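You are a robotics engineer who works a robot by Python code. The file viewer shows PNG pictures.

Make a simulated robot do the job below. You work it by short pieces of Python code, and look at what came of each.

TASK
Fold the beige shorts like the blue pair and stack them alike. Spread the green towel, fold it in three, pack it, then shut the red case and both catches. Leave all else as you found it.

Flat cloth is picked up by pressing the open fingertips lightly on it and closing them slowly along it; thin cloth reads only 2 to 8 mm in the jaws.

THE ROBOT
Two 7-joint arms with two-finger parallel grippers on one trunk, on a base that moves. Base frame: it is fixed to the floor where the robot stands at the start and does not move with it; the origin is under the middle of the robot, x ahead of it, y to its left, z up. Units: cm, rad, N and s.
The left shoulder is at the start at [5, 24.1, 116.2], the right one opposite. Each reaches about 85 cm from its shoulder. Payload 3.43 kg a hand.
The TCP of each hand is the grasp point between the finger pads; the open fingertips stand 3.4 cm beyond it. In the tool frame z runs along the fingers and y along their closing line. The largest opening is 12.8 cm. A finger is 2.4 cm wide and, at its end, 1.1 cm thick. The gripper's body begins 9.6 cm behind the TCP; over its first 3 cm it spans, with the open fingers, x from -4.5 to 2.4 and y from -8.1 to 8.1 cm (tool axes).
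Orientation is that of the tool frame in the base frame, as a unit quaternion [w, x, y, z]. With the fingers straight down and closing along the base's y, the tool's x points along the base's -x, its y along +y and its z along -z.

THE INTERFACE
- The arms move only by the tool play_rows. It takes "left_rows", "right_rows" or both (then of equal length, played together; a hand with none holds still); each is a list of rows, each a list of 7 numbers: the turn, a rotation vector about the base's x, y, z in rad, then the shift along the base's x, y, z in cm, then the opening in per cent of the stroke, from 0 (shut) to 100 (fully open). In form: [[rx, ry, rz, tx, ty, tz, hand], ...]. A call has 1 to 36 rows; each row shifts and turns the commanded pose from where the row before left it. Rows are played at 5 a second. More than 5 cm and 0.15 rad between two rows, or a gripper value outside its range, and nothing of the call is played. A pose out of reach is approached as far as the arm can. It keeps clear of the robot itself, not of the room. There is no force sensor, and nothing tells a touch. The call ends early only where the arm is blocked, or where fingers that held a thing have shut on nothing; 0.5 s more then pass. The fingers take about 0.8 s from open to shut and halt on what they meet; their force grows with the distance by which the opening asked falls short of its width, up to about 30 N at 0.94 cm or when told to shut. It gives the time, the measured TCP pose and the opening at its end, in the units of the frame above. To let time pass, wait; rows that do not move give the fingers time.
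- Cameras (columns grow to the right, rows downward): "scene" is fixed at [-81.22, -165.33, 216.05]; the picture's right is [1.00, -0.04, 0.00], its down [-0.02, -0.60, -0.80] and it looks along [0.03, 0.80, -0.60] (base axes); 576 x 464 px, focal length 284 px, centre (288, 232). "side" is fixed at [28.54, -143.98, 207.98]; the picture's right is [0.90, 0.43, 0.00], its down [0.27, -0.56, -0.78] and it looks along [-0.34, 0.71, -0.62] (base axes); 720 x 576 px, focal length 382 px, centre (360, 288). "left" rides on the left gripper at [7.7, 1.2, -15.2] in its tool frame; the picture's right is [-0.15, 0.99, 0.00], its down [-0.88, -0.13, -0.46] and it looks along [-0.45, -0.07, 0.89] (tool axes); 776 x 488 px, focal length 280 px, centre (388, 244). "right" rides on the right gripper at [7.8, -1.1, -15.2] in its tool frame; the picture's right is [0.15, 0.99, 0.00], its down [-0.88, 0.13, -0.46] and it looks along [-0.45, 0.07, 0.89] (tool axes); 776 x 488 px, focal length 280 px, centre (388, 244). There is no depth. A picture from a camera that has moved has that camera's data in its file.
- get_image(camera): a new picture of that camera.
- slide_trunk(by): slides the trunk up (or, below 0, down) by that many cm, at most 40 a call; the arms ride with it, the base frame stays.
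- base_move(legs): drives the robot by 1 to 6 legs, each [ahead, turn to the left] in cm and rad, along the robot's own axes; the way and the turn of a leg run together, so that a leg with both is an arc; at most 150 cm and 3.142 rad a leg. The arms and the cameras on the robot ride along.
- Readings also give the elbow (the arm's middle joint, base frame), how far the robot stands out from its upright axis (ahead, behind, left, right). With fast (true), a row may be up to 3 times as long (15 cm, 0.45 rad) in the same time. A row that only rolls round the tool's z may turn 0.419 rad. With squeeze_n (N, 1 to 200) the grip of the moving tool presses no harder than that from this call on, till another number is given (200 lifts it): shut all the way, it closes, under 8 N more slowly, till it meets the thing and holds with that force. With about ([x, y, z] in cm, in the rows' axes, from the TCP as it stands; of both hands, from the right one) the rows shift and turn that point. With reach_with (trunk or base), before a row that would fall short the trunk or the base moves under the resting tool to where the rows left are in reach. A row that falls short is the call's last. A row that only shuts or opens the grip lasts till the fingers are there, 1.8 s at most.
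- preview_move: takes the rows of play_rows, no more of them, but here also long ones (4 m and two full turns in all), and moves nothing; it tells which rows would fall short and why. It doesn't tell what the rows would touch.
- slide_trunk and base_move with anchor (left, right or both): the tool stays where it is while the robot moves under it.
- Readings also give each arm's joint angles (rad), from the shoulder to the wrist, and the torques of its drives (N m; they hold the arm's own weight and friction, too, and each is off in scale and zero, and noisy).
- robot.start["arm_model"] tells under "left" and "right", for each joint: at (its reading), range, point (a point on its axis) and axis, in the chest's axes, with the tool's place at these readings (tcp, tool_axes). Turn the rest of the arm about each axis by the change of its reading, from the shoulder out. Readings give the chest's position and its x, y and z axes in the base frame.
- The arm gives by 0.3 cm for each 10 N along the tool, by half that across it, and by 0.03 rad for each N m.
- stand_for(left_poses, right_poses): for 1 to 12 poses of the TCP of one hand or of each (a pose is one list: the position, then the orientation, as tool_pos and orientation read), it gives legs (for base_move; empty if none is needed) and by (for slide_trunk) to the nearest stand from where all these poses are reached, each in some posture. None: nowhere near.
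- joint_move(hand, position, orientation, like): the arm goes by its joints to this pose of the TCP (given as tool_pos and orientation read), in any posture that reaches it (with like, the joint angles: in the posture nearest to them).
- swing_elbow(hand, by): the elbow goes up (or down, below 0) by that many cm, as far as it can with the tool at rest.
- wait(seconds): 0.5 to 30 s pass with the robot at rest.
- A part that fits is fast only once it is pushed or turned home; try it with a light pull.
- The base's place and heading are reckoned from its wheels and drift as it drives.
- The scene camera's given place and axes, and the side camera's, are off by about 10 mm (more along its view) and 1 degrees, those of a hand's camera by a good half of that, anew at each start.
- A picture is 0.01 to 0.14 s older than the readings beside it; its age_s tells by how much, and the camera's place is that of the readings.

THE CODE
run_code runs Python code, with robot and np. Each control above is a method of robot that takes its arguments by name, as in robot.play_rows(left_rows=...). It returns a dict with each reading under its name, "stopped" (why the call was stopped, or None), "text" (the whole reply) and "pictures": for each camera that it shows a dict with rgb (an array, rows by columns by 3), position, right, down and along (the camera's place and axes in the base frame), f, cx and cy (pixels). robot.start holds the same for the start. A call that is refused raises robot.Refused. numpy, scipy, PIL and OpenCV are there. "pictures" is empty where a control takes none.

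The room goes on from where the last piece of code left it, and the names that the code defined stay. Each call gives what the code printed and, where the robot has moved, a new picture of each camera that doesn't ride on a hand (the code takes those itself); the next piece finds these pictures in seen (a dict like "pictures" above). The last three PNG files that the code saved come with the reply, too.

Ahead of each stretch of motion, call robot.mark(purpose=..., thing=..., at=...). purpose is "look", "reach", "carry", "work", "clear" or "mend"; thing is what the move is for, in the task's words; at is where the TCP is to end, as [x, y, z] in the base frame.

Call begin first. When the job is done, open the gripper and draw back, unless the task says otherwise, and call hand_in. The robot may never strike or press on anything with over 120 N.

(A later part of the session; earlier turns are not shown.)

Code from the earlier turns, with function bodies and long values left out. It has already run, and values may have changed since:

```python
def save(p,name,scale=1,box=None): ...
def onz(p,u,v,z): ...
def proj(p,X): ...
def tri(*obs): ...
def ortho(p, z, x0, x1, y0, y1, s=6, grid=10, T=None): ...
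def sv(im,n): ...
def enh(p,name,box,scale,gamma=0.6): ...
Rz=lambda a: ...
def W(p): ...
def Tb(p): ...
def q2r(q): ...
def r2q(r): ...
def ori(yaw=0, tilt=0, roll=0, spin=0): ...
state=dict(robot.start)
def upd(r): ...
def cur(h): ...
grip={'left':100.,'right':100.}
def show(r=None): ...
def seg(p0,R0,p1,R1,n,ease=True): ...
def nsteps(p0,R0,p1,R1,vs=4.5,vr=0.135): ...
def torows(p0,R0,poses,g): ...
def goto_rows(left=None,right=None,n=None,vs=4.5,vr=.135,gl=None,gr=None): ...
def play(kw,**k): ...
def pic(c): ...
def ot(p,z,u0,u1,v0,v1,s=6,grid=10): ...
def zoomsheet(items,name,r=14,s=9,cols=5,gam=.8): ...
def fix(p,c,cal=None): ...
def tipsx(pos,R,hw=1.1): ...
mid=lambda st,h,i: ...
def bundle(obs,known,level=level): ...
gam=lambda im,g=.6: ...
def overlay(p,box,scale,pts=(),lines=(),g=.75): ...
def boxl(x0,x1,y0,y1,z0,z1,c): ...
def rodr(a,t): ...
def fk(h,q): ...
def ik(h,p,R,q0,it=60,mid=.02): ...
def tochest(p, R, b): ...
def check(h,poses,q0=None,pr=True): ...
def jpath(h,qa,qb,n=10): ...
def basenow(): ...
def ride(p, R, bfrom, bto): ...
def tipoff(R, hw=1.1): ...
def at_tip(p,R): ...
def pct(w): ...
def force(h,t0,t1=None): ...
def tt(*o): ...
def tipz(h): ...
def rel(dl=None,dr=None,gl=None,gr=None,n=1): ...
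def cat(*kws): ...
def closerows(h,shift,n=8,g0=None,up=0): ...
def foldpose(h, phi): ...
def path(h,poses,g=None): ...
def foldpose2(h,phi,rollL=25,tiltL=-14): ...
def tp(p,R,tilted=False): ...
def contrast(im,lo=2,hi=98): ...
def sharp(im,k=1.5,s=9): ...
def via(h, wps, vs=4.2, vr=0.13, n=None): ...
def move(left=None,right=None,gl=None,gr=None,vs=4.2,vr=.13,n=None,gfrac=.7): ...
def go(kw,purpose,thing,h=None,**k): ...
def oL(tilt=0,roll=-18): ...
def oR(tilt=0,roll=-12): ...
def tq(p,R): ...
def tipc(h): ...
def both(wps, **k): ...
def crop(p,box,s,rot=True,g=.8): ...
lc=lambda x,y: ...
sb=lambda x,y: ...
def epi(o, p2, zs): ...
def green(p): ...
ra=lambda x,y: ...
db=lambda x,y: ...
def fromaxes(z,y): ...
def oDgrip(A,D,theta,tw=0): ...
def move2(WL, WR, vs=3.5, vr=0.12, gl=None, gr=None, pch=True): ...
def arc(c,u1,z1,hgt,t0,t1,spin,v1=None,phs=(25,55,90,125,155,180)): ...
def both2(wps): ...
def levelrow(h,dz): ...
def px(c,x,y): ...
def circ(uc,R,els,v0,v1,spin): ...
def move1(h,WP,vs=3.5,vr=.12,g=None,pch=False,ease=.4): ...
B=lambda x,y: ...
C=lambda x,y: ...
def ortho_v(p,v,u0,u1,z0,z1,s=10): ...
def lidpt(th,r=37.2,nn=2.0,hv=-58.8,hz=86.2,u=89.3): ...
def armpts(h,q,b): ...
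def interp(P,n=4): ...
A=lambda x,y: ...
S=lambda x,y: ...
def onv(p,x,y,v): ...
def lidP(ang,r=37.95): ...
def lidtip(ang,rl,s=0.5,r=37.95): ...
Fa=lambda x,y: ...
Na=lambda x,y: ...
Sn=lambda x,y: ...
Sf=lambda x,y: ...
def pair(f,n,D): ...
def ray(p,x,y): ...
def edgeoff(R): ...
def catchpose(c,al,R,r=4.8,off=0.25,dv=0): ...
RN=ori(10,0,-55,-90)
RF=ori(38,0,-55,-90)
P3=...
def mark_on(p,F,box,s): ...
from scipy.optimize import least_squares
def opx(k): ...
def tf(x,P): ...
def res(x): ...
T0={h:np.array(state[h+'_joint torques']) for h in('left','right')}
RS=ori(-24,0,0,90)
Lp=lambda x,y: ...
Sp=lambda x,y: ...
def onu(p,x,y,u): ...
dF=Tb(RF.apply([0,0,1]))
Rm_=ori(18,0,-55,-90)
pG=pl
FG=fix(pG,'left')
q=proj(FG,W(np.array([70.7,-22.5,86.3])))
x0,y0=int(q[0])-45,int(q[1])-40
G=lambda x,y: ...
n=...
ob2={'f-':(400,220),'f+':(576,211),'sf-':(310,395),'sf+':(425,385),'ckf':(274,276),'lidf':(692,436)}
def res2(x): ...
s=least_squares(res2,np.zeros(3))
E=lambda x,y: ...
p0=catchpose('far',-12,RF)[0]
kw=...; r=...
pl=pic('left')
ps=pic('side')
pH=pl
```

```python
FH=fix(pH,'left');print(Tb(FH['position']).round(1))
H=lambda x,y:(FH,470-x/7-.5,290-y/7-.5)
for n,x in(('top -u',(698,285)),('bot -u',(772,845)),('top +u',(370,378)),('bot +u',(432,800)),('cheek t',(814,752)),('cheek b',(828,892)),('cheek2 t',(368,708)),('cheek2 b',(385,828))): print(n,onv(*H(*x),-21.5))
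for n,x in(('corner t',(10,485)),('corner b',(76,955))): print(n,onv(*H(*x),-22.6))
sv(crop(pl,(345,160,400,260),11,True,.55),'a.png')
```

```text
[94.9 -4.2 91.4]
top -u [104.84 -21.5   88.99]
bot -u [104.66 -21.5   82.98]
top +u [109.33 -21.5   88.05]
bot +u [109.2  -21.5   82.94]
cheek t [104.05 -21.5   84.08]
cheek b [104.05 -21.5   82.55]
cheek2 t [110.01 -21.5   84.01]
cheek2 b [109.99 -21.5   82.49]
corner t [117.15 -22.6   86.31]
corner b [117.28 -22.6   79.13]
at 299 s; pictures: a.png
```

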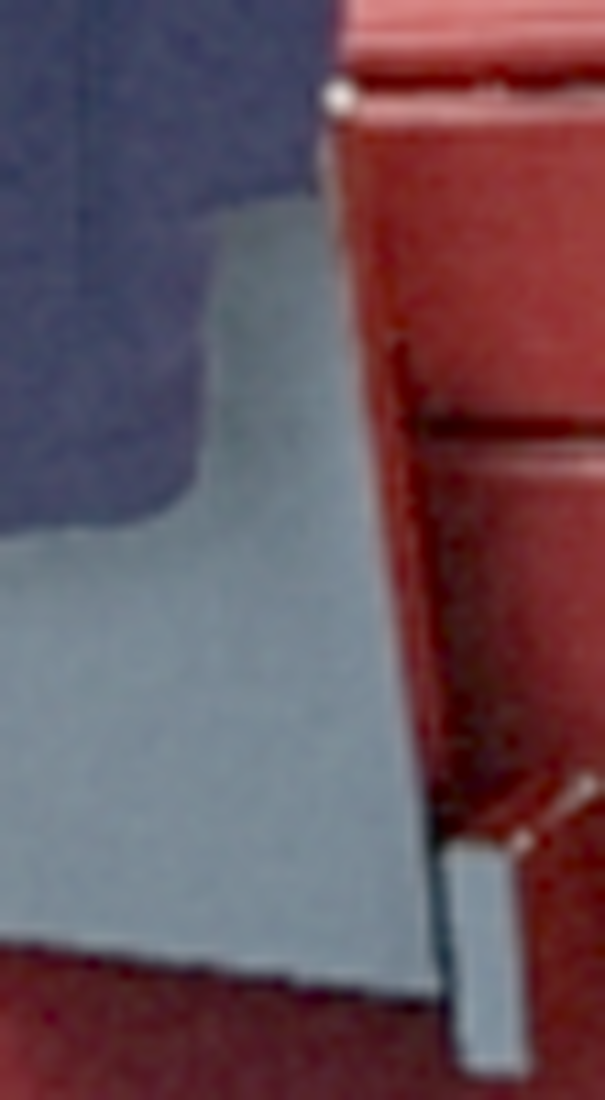

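```python
c=tipc('left')
RV=ori(0,0,0,90)
WL=[(c+[-1.0,2.0,0.6],RF),(c+[-4,6.5,3],RF),(c+[-8,13,6],RF)]
WR=[([82.0,-37,93.8],RS),([80,-27,94.3],ori(-12,0,0,90)),([77.5,-14.8,93.0],RV)]
kw=move2(WL,WR,vs=3.4)
r=go(kw,'clear','red case')
print(tipc('left'),tipc('right'))
pr=pic('right');pI=pr;FI=fix(pI,'right');print(Tb(FI['position']).round(1))
sv(gam(np.asarray(pr['rgb']),.7),'a.png')
q=proj(FI,W(np.array([70.7,-22.5,87.3])));print(q)
bx=(int(q[0])-55,int(q[1])-28,int(q[0])+55,int(q[1])+28)
sv(crop(pr,bx,10,False,.7),'b.png')
q2=proj(FI,W(np.array([106.6,-22.2,87.3])));print(q2)
if 50<q2[0]<720: sv(crop(pr,(int(q2[0])-55,int(q2[1])-28,int(q2[0])+55,int(q2[1])+28),10,False,.7),'c.png')
```

```text
rows 10 sep 22.6 30.8
left uvz [96.97 -5.47 95.47] z-axis [ 0.5  -0.65 -0.57] y-axis [ 0.79  0.61 -0.01] w 0.0 elbow [ 73.  34. 122.] q [ 1.56  0.96 -2.    1.72  0.61 -0.3   1.03]
right uvz [ 77.41 -14.63  95.35] z-axis [-0.    0.01 -1.  ] y-axis [-1.   -0.01  0.  ] w 9.6 elbow [ 56. -35. 122.] q [ 1.57  0.01 -1.69  1.25  1.61 -1.45 -0.75]
base uv [31.7 -0.1] hd -0.409 chest z 122.82 t 301.7
[98.67 -7.68 93.52] [ 77.41 -14.61  91.95]
[ 78.9 -21.9 109.4]
[503.1879557  113.15028518]
[-43.45789317  22.77140789]
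at 302 s; pictures: scene, side, a.png, b.png
```

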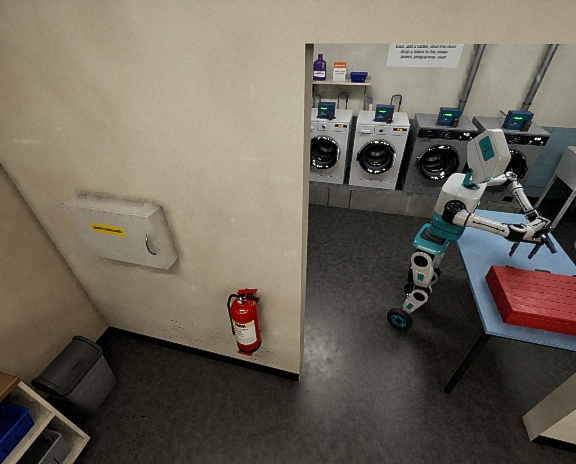

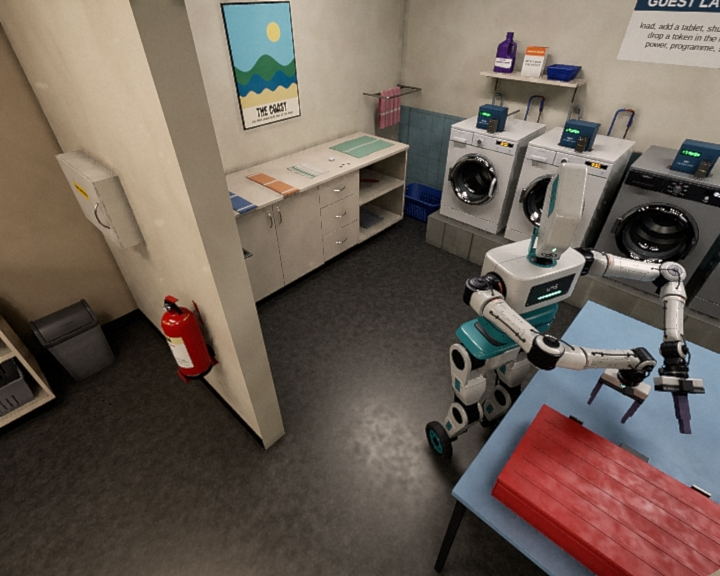

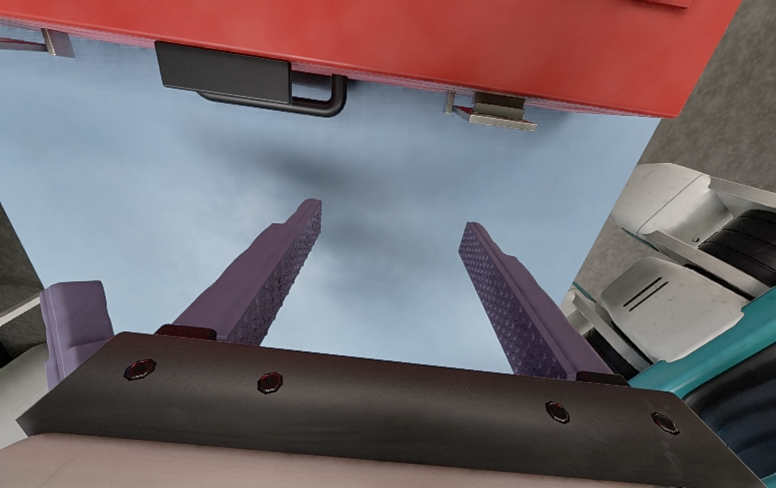

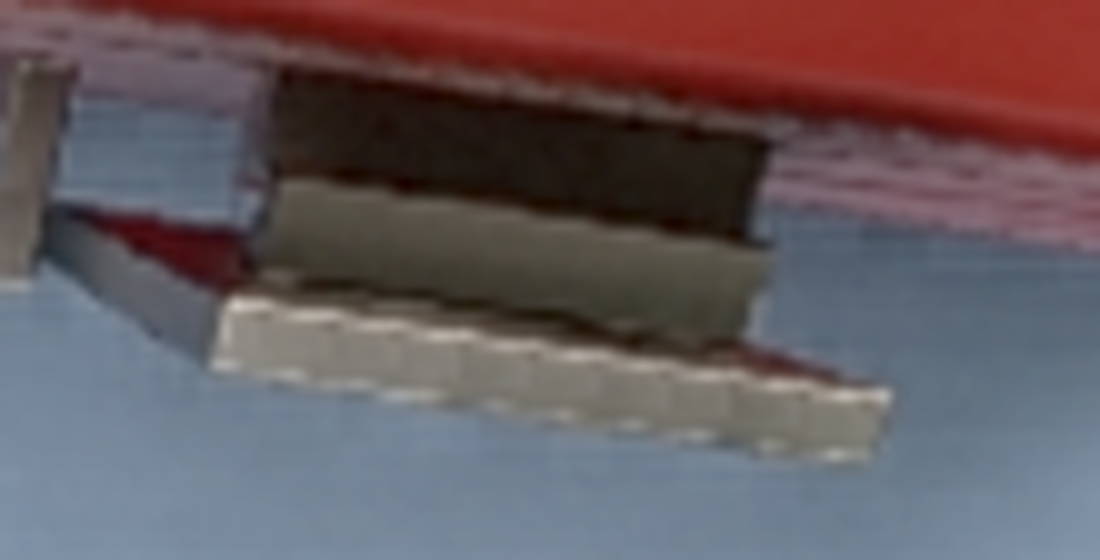

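```python
I_=lambda x,y:(FI,bx[0]+x/10-.5,bx[1]+y/10-.5)
for n,x,z in(('plate top in',(232,298),89.0),('plate top out',(212,368),89.0),('plate top in2',(892,392),89.0),('rib tip',(280,180),87.7),('rib tip2',(772,248),87.7),('striker back',(278,68),87.37),('striker back2',(772,143),87.37),('plate bot in',(55,203),82.95),('plate bot out',(45,250),82.95),('cheek back',(75,68),84.1),('cheek front',(30,287),84.1)):
    print(n,Tb(onz(*I_(*x),z)).round(2))
WL=[([95,-6,93],ori(32,0,-55,-90)),([82,-8,90.5],ori(18,0,-55,-90)),([73,-13.5,89],RN),([71.2,-18.3,88.0],RN)]
WR=[([74,-22,93.2],RV),([71.3,-26.6,92.5],RV),([71.0,-27,91.2],RV),([71.0,-27,90.2],RV)]
kw=move2(WL,WR,vs=3.4)
r=go(kw,'mend','catches of the red case',h='left')
T0={h:np.array(state[h+'_joint torques']) for h in('left','right')}
print(tipc('left'),tipc('right'))
pr=pic('right');pJ=pr;FJ=fix(pJ,'right')
if r is not None:
    zr=tipc('right')[2];cmdR=np.array([*tipc('right')[:2],87.7])
    r=go(rel(None,[0,0,87.7-zr],n=5),'work','red case lid')
    print(tipc('right'),force('right',T0['right']))
    pr=pic('right');pl=pic('left')
    sv(np.vstack([crop(pJ,(310,190,470,290),6,False,.7),crop(pr,(310,190,470,290),6,False,.7)]),'a.png')
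    sv(crop(pl,(330,160,460,270),8,True,.7),'b.png')
```

```text
plate top in [ 73.43 -22.06  89.  ]
plate top out [ 73.44 -21.63  89.  ]
plate top in2 [ 68.9  -22.18  89.  ]
rib tip [ 72.97 -22.84  87.7 ]
rib tip2 [ 69.45 -22.95  87.7 ]
striker back [ 73.09 -23.52  87.37]
striker back2 [ 69.55 -23.6   87.37]
plate bot in [ 73.49 -22.59  82.95]
plate bot out [ 73.48 -22.23  82.95]
cheek back [ 73.81 -23.51  84.1 ]
cheek front [ 73.77 -21.93  84.1 ]
rows 14 sep 9.0 26.4
left uvz [ 70.7  -15.49  89.98] z-axis [ 0.15 -0.81 -0.57] y-axis [0.98 0.18 0.  ] w 0.0 elbow [ 73.  32. 113.] q [ 1.14  0.83 -1.81  2.13  0.2  -0.5   1.  ]
right uvz [ 70.98 -26.98  93.61] z-axis [-0.   -0.01 -1.  ] y-axis [-1.  0.  0.] w 9.6 elbow [ 49. -46. 122.] q [ 1.55  0.44 -1.73  1.63  1.54 -1.42 -0.78]
base uv [31.7 -0.1] hd -0.409 chest z 122.92 t 305.0
[ 71.2  -18.24  88.04] [ 70.97 -27.    90.21]
left uvz [ 70.51 -15.43  90.04] z-axis [ 0.15 -0.81 -0.57] y-axis [0.98 0.17 0.  ] w 0.0 elbow [ 73.  32. 113.] q [ 1.13  0.83 -1.81  2.12  0.2  -0.5   1.  ]
right uvz [ 71.03 -26.99  93.09] z-axis [ 0. -0. -1.] y-axis [-1.  0. -0.] w 9.55 elbow [ 49. -46. 122.] q [ 1.53  0.44 -1.72  1.62  1.53 -1.41 -0.79]
base uv [31.7 -0.1] hd -0.409 chest z 122.96 t 306.4
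[ 71.03 -27.    89.69] [  9.2   6.9 -44.7]
at 306 s; pictures: scene, side, a.png, b.png
```

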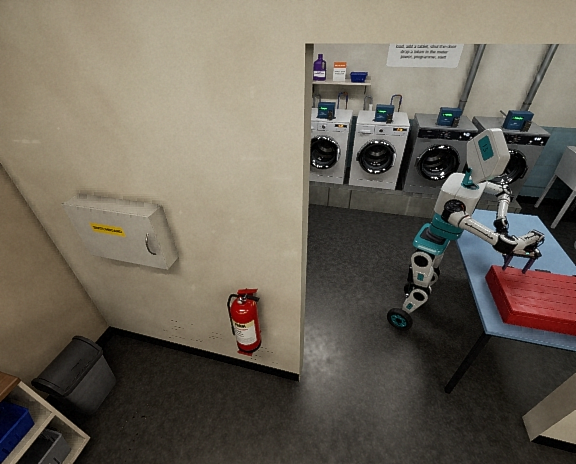

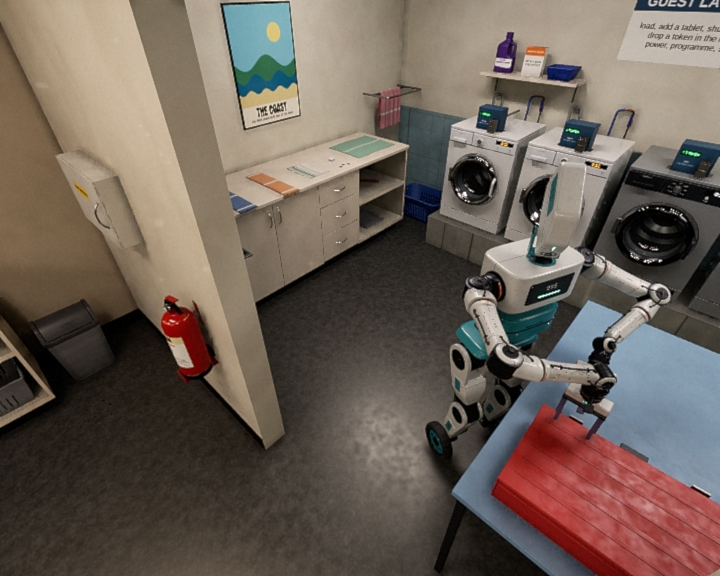

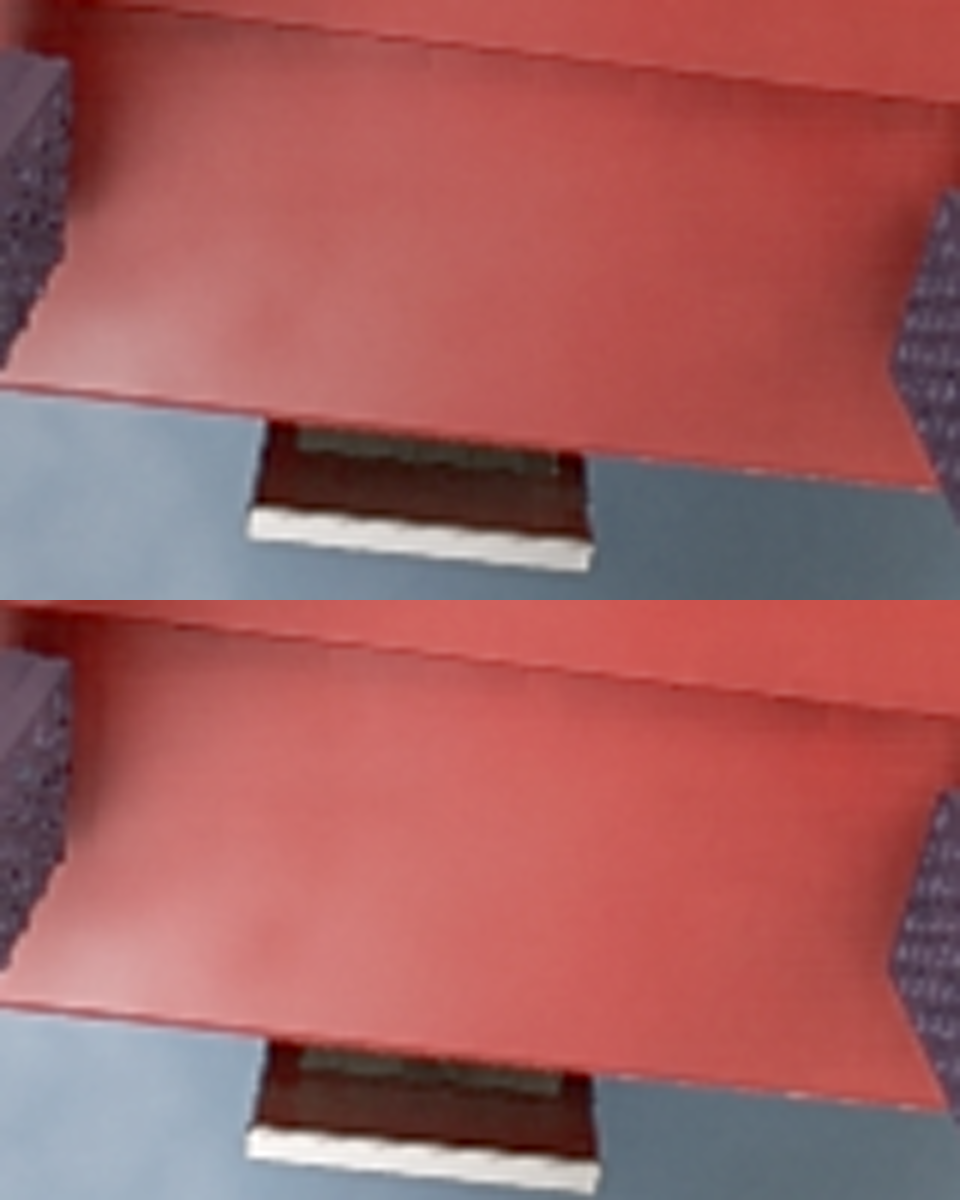

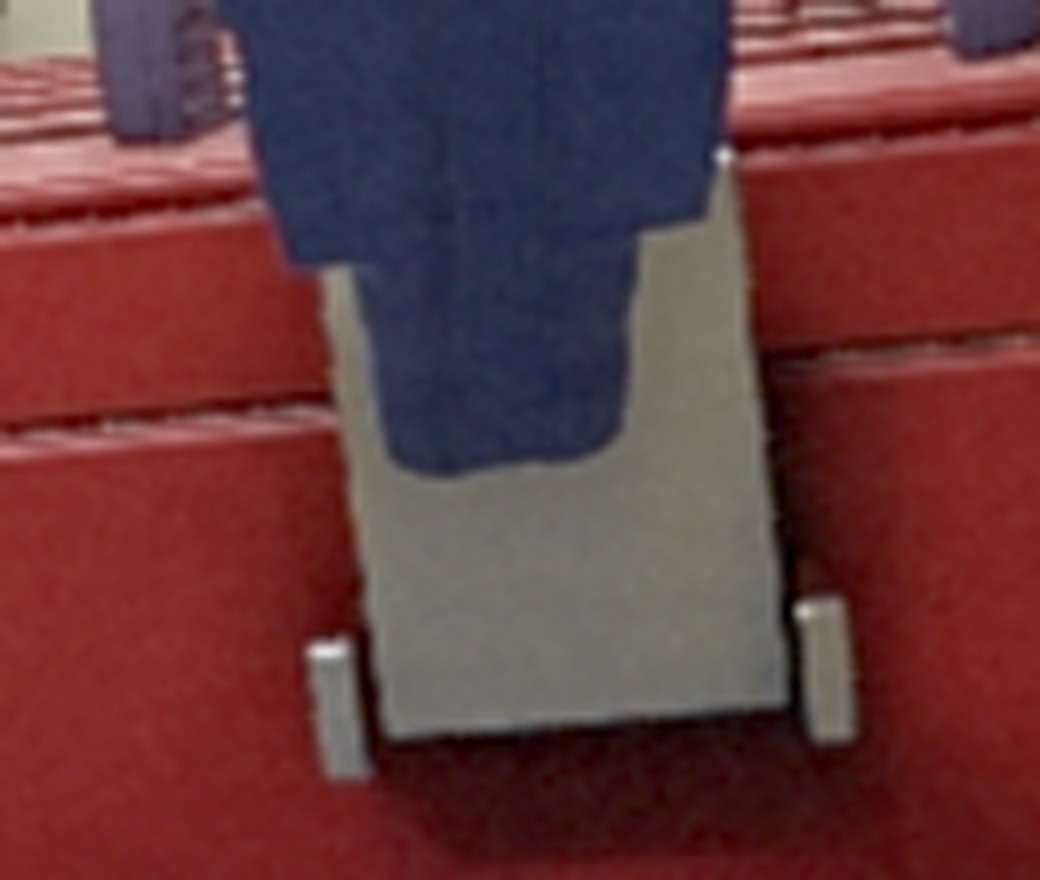

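```python
def gap(p):
    a=np.asarray(p['rgb']).astype(float)[235:300,378:384].mean(1)
    return a
cl=tipc('left');cmdv=cl[1];shots=[pr]
for tv,rv,n in((-21.9,0.0,5),(-22.7,0.25,3)):
    r=go(rel([0,tv-cmdv,0.0],[0,rv,0],n=n),'work','catches of the red case',h='left');cmdv=tv
    print('cmd',tv,tipc('left'),tipc('right'),'rel %.2f'%(tipc('left')[1]-tipc('right')[1]),force('left',T0['left']),force('right',T0['right']))
    shots.append(pic('right'))
    if tipc('left')[1]-tipc('right')[1]<5.75: break
sv(np.vstack([crop(p,(330,245,440,300),8,False,.7) for p in shots]),'a.png')
pl=pic('left');sv(crop(pl,(330,160,460,280),8,True,.7),'b.png')
```

```text
left uvz [ 70.63 -18.51  89.86] z-axis [ 0.15 -0.8  -0.58] y-axis [0.98 0.18 0.01] w 0.0 elbow [ 74.  28. 113.] q [ 1.16  0.71 -1.82  2.06  0.22 -0.55  1.03]
right uvz [ 71.02 -26.98  93.09] z-axis [ 0.   -0.01 -1.  ] y-axis [-1.  0. -0.] w 9.55 elbow [ 49. -46. 122.] q [ 1.53  0.44 -1.72  1.62  1.53 -1.41 -0.79]
base uv [31.7 -0.1] hd -0.409 chest z 122.9 t 307.8
cmd -21.9 [ 71.14 -21.24  87.9 ] [ 71.03 -27.    89.69] rel 5.76 [  1.1 -15.    1.2] [  9.8   9.2 -42.7]
left uvz [ 70.75 -18.97  89.82] z-axis [ 0.15 -0.8  -0.58] y-axis [0.98 0.19 0.01] w 0.0 elbow [ 74.  27. 113.] q [ 1.17  0.69 -1.82  2.04  0.24 -0.56  1.03]
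right uvz [ 71.14 -27.07  93.1 ] z-axis [ 0.   -0.01 -1.  ] y-axis [-1.  0. -0.] w 9.55 elbow [ 49. -46. 122.] q [ 1.54  0.44 -1.72  1.61  1.53 -1.41 -0.8 ]
base uv [31.7 -0.1] hd -0.409 chest z 122.9 t 308.8
cmd -22.7 [ 71.28 -21.68  87.83] [ 71.14 -27.1   89.7 ] rel 5.42 [  1.6 -24.3   0.3] [  8.6  12.2 -42.2]
at 309 s; pictures: scene, side, a.png, b.png
```

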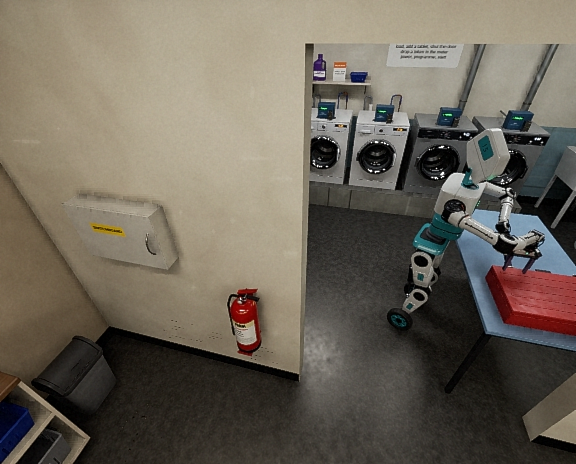

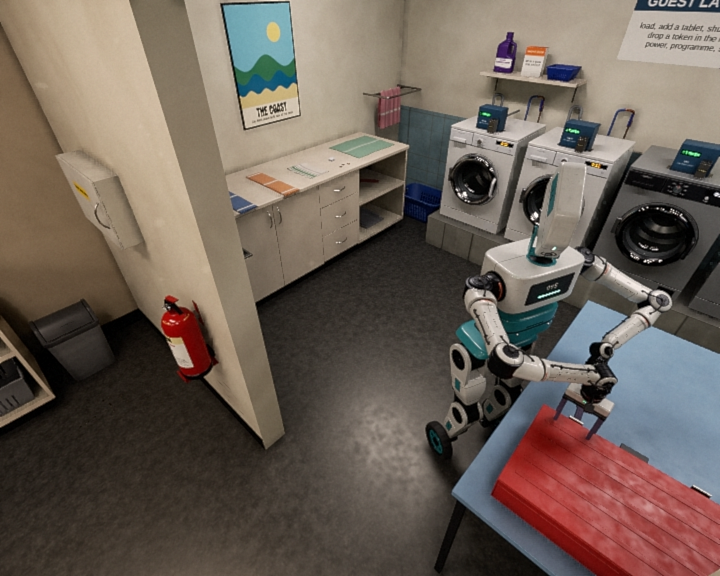

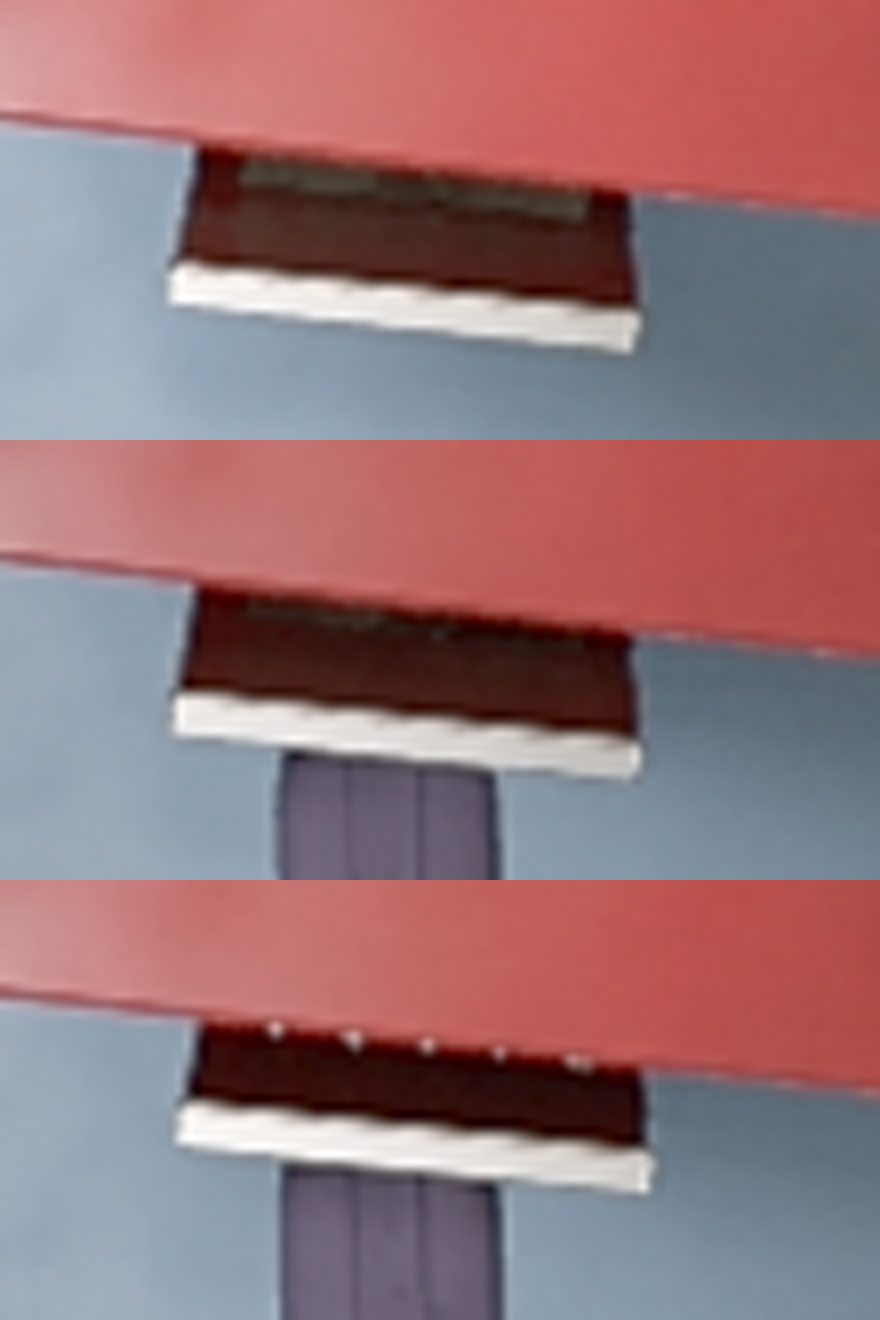

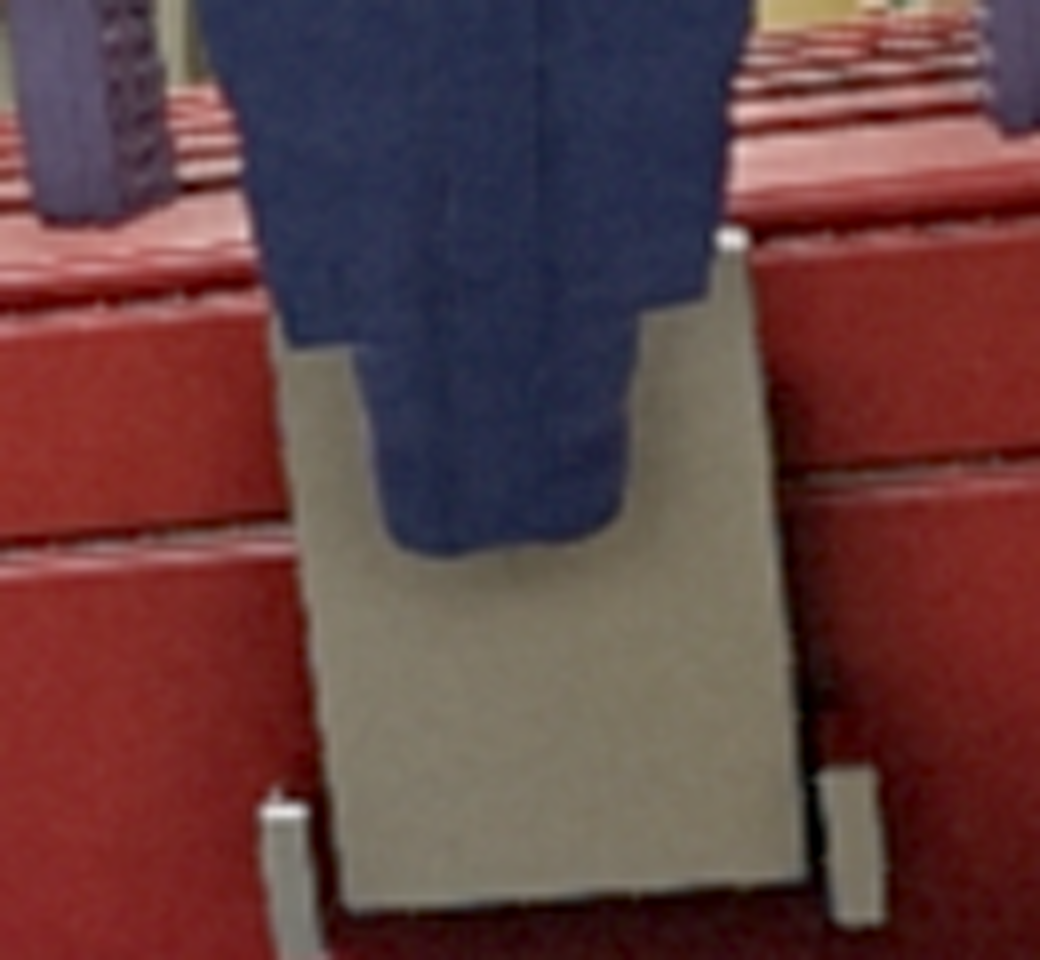

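```python
r=go(rel([0,-0.6,0.0],[0,0.25,0],n=2),'work','catches of the red case',h='left')
print(tipc('left'),tipc('right'),'rel %.2f'%(tipc('left')[1]-tipc('right')[1]),force('left',T0['left']),force('right',T0['right']))
shots.append(pic('right'))
def gapm(p):
    a=np.asarray(p['rgb']).astype(float);out=[]
    for x in(360,400):
        col=a[250:298,x-1:x+2].mean(1);g=col[:,1];rr=col[:,0]
        i1=np.argmin(np.diff(rr)[:22]);i2=i1+3+np.argmax(np.diff(g)[i1+3:i1+24])
        w=np.clip(-np.diff(rr)[i1-2:i1+3],0,None);y1=(w*np.arange(i1-2,i1+3)).sum()/w.sum()
        w=np.clip(np.diff(g)[i2-2:i2+3],0,None);y2=(w*np.arange(i2-2,i2+3)).sum()/w.sum()
        out.append(round(y2-y1,2))
    return out
print([gapm(p) for p in shots])
sv(np.vstack([crop(p,(330,245,440,300),8,False,.7) for p in shots[-2:]]),'a.png')
```

```text
left uvz [ 70.7  -19.31  89.77] z-axis [ 0.15 -0.79 -0.59] y-axis [0.98 0.18 0.  ] w 0.0 elbow [ 74.  27. 113.] q [ 1.18  0.68 -1.82  2.04  0.25 -0.57  1.03]
right uvz [ 71.29 -27.12  93.12] z-axis [ 0.   -0.02 -1.  ] y-axis [-1.  0. -0.] w 9.53 elbow [ 49. -46. 122.] q [ 1.54  0.43 -1.73  1.61  1.52 -1.42 -0.79]
base uv [31.7 -0.1] hd -0.409 chest z 122.9 t 309.6
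[ 71.22 -22.02  87.77] [ 71.29 -27.2   89.72] rel 5.18 [  2.  -32.3  -1.4] [  7.2  18.8 -44.9]
[[np.float64(15.39), np.float64(14.94)], [np.float64(14.23), np.float64(13.71)], [np.float64(10.89), np.float64(10.18)], [np.float64(11.19), np.float64(10.51)]]
at 310 s; pictures: scene, side, a.png
```

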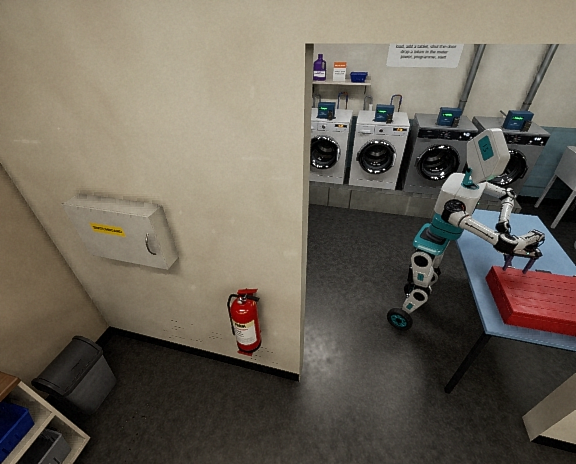

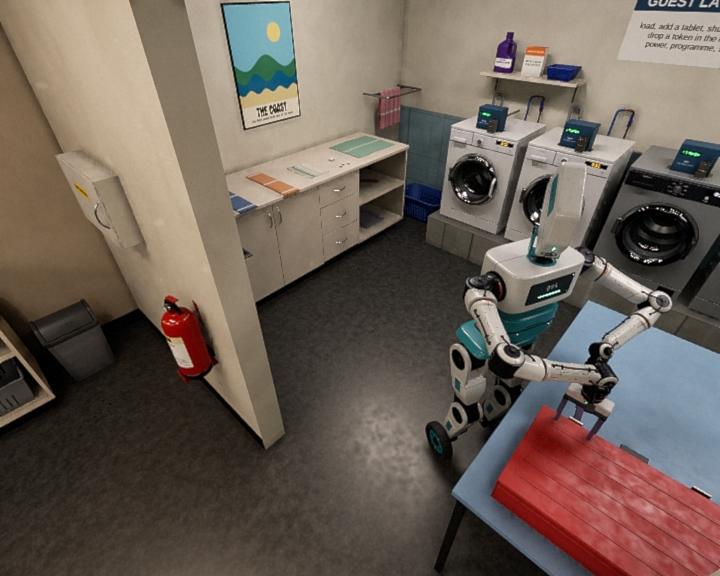

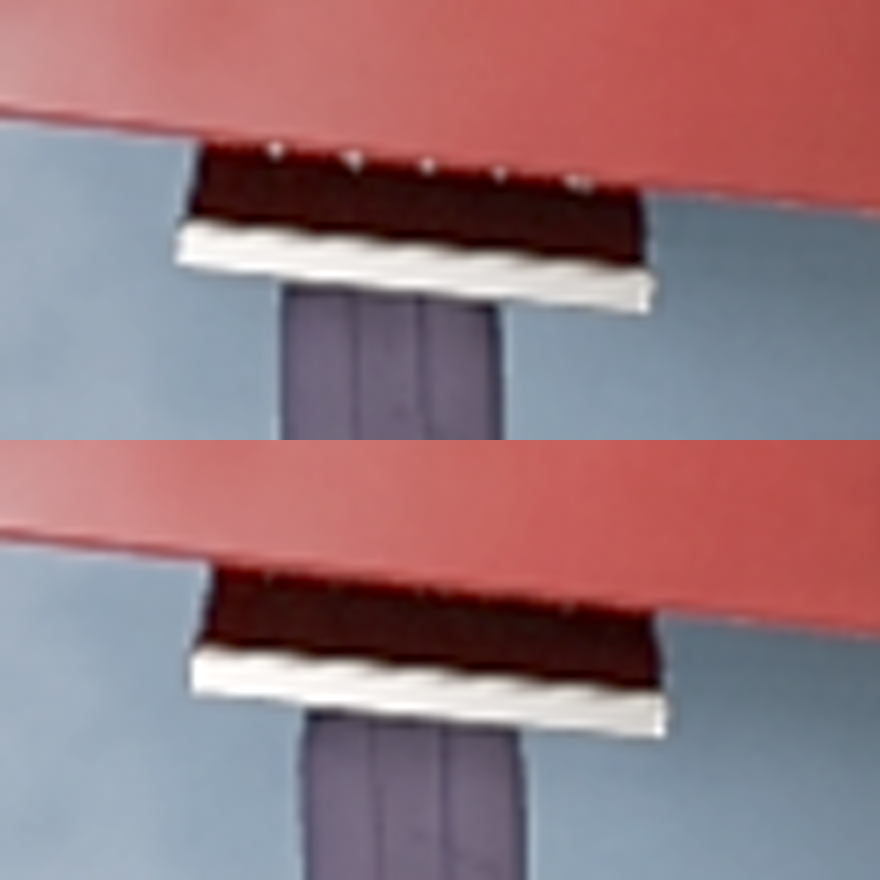

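```python
r=go(cat(rel([0,2.4,0.2],[0,-0.5,0],n=2),rel([0.8,3.2,0.8],[0,0,2.3],n=3)),'clear','catches of the red case',h='left')
print(tipc('left'),tipc('right'),force('right',T0['right']))
shots.append(pic('right'));print([gapm(p) for p in shots[-2:]])
sv(np.vstack([crop(p,(330,240,440,295),8,False,.7) for p in (pJ,shots[-1])]),'a.png')
RT_=ori(0,40,0,90)
bb=basenow()
o=check('right',[(*tq([99.5,-30,z],RT_),bb) for z in(93,88)],np.array(state['right_joint angles']))
```

```text
left uvz [ 71.47 -14.98  91.02] z-axis [ 0.14 -0.81 -0.57] y-axis [0.98 0.17 0.  ] w 0.0 elbow [ 73.  32. 114.] q [ 1.19  0.85 -1.83  2.14  0.24 -0.48  0.99]
right uvz [ 71.   -27.    93.43] z-axis [-0.   -0.01 -1.  ] y-axis [-1.  0.  0.] w 9.6 elbow [ 49. -46. 122.] q [ 1.56  0.44 -1.74  1.63  1.55 -1.4  -0.78]
base uv [31.7 -0.1] hd -0.409 chest z 122.9 t 311.7
[ 71.97 -17.72  89.08] [ 70.99 -27.03  90.03] [ 1.3  0.1 -1.6]
[[np.float64(11.19), np.float64(10.51)], [np.float64(15.02), np.float64(10.53)]]
r [ 97. -30.  96.] (31.7, -0.15, -23.43, 122.9) err 0.0 q [ 1.34  0.14 -1.44  0.92  1.03 -0.86 -1.1 ] elb [ 53. -39. 116.] wr(chest) [58. -7. -9.] d 56
r [ 97. -30.  91.] (31.7, -0.15, -23.43, 122.9) err 0.0 q [ 1.22  0.1  -1.36  0.82  0.93 -0.8  -1.15] elb [ 53. -37. 113.] wr(chest) [ 58.  -7. -14.] d 58
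at 312 s; pictures: scene, side, a.png
```

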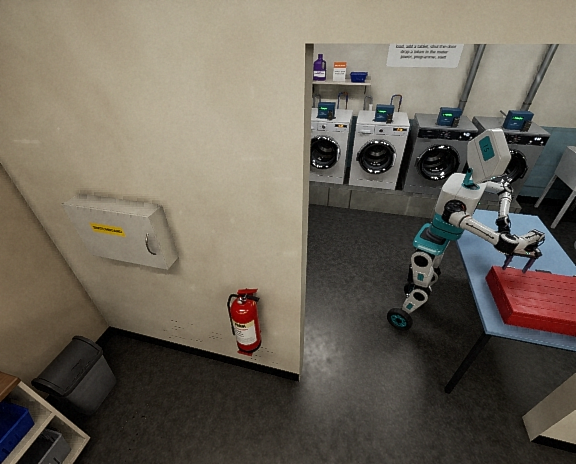

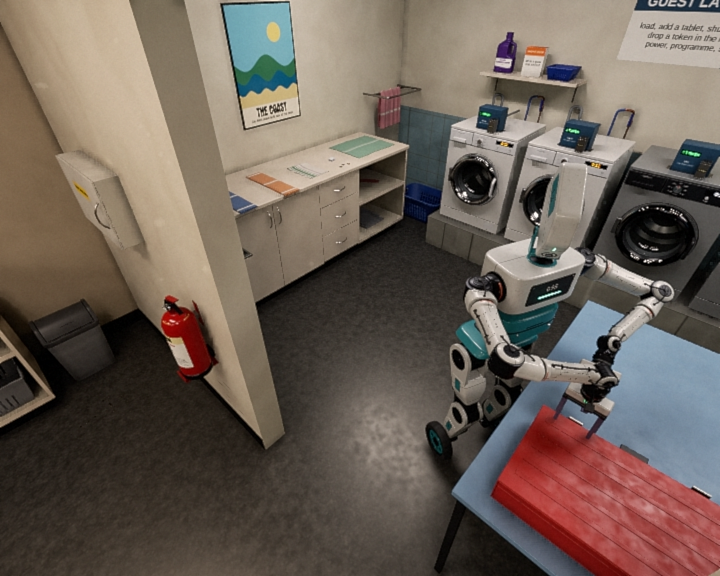

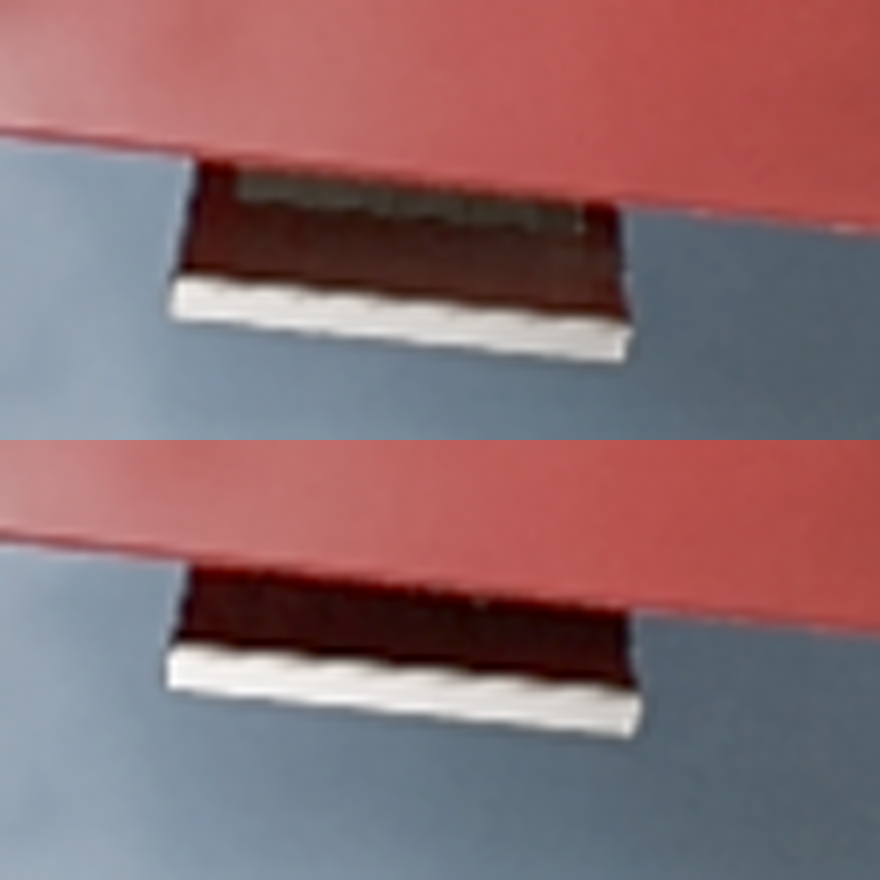

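```python
WL=[([77,-13.5,90],RN),([91,-11,90],ori(22,0,-55,-90)),([102.5,-14,89],RF),([106.7,-18.2,88.0],RF)]
WR=[([74,-28,93],ori(0,3,0,90)),([85,-30,94.2],ori(0,20,0,90)),([97,-30.3,93.3],RT_),([100,-30.3,91.0],RT_)]
kw=move2(WL,WR,vs=3.6,gr=0)
r=go(kw,'reach','catches of the red case',h='left')
T0={h:np.array(state[h+'_joint torques']) for h in('left','right')}
print(tipc('left'),tipc('right'))
if r is not None:
    zr=tipc('right')[2]
    r=go(rel(None,[0,0,88.5-zr],n=5),'work','red case lid')
    print(tipc('right'),force('right',T0['right']),r['stopped'])
    pr=pic('right');pl=pic('left');pK=pr
    FK=fix(pr,'right');q=proj(FK,W(np.array([106.9,-21.7,88.8])));print(q)
    bxf=(int(q[0])-45,int(q[1])-28,int(q[0])+45,int(q[1])+28)
    sv(gam(np.asarray(pr['rgb']),.7),'a.png');sv(crop(pr,bxf,10,False,.7),'c.png')
    sv(crop(pl,(330,160,460,280),8,True,.7),'b.png')
```

```text
rows 13 sep 11.5 20.4
left uvz [105.04 -16.06  89.96] z-axis [ 0.5  -0.65 -0.58] y-axis [0.79 0.61 0.  ] w 0.0 elbow [ 77.  18. 120.] q [ 1.51  0.41 -2.22  1.03  0.87 -0.03  1.06]
right uvz [ 97.75 -30.24  93.51] z-axis [ 0.64  0.01 -0.77] y-axis [-0.77 -0.   -0.64] w 0.0 elbow [ 54. -38. 118.] q [ 1.4   0.12 -1.66  0.85  1.21 -0.73 -1.08]
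base uv [31.7 -0.1] hd -0.409 chest z 122.82 t 314.8
[106.74 -18.25  88.  ] [ 99.93 -30.22  90.91]
left uvz [104.79 -16.02  90.18] z-axis [ 0.5  -0.65 -0.57] y-axis [0.79 0.61 0.  ] w 0.0 elbow [ 77.  18. 120.] q [ 1.51  0.41 -2.22  1.03  0.87 -0.03  1.06]
right uvz [ 97.71 -30.33  92.74] z-axis [ 0.66  0.   -0.75] y-axis [-0.75 -0.   -0.66] w 0.0 elbow [ 54. -38. 117.] q [ 1.38  0.11 -1.66  0.83  1.18 -0.7  -1.08]
base uv [31.7 -0.2] hd -0.409 chest z 122.85 t 316.1
[ 99.95 -30.31  90.18] [ 14.2   2.  -29.7] None
[334.86506633 277.60336068]
at 316 s; pictures: scene, side, a.png, c.png, b.png
```

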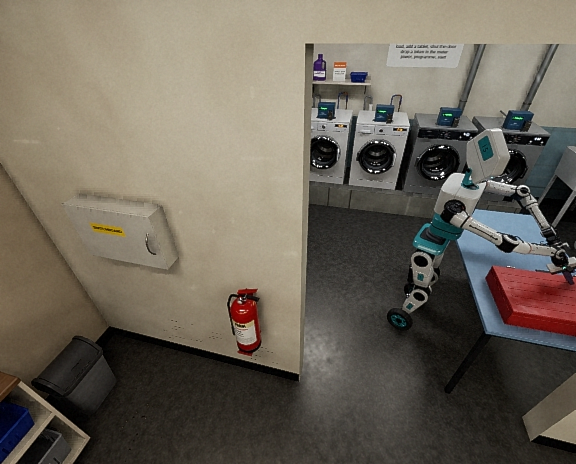

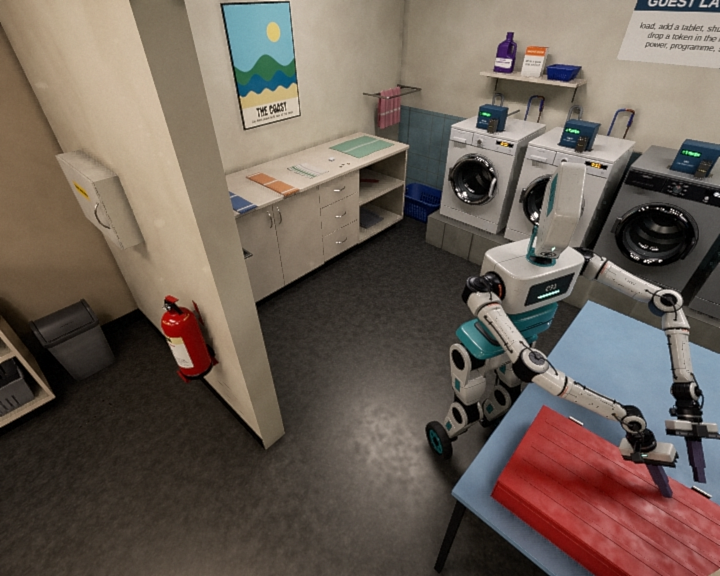

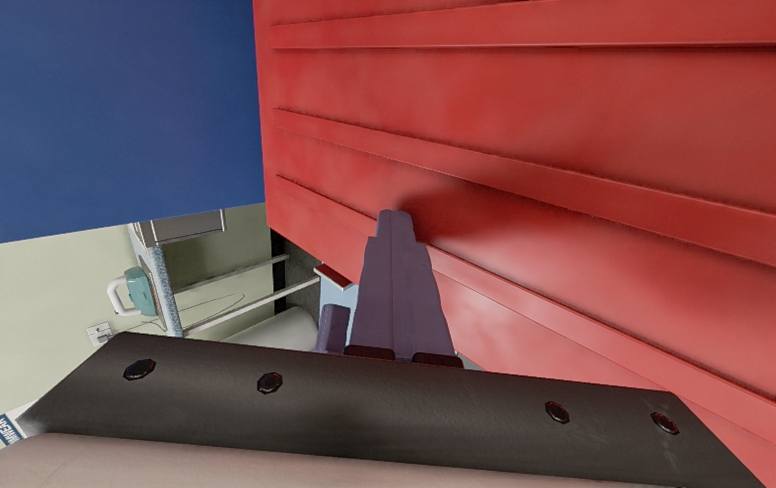

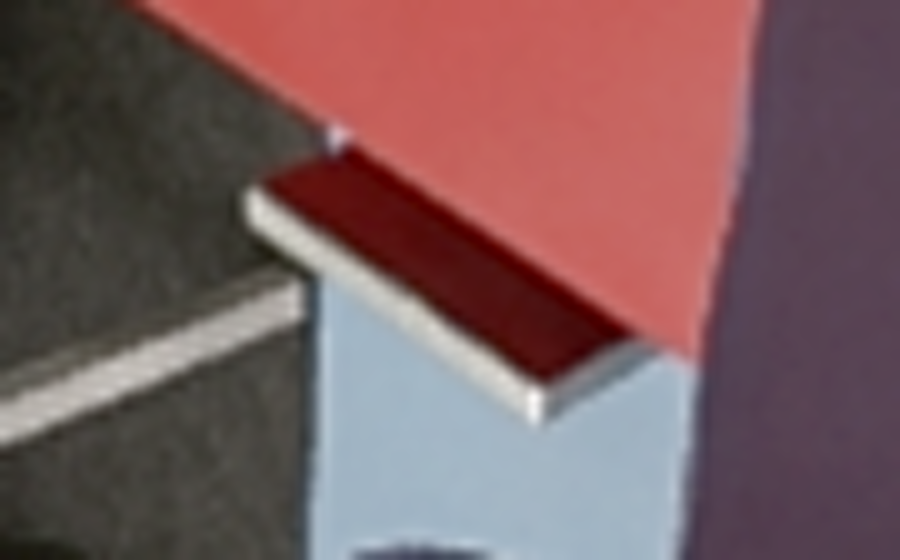

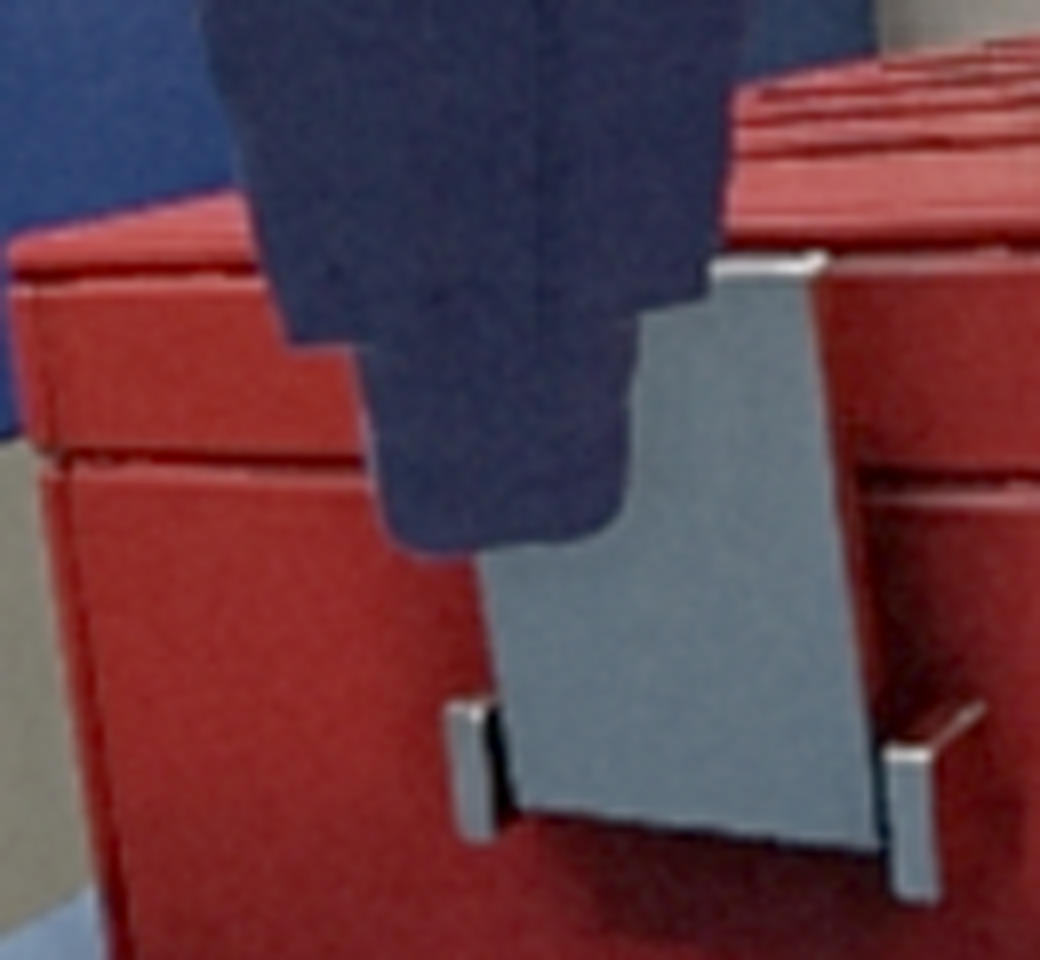

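```python
fshots=[pK];cmdv=-18.25
kw=cat(rel([0,-1.2,-0.45],[-0.3,0,-0.7],n=2),rel([0.2,-21.7+19.45,0],[0,0.25,0],n=6))
r=go(kw,'work','catches of the red case',h='left');cmdv=-21.7
print(tipc('left'),tipc('right'),force('left',T0['left']),force('right',T0['right']))
pr=pic('right');pl=pic('left');fshots.append(pr)
sv(np.vstack([crop(p,bxf,10,False,.7) for p in fshots]),'a.png')
FH=fix(pl,'left');sv(crop(pl,(320,150,470,290),7,True,.7),'b.png')
```

```text
left uvz [105.08 -18.7   89.83] z-axis [ 0.51 -0.64 -0.58] y-axis [0.79 0.62 0.01] w 0.0 elbow [ 76.  15. 120.] q [ 1.52  0.29 -2.33  0.92  0.94  0.    1.12]
right uvz [ 97.81 -30.45  92.63] z-axis [ 0.67 -0.   -0.74] y-axis [-0.74 -0.   -0.67] w 0.0 elbow [ 54. -38. 116.] q [ 1.37  0.12 -1.67  0.84  1.14 -0.68 -1.04]
base uv [31.7 -0.1] hd -0.409 chest z 122.82 t 318.0
[106.8  -20.88  87.87] [100.1  -30.46  90.12] [  9.9 -15.7  -3.7] [  4.5   7.  -36.6]
at 318 s; pictures: scene, side, a.png, b.png
```

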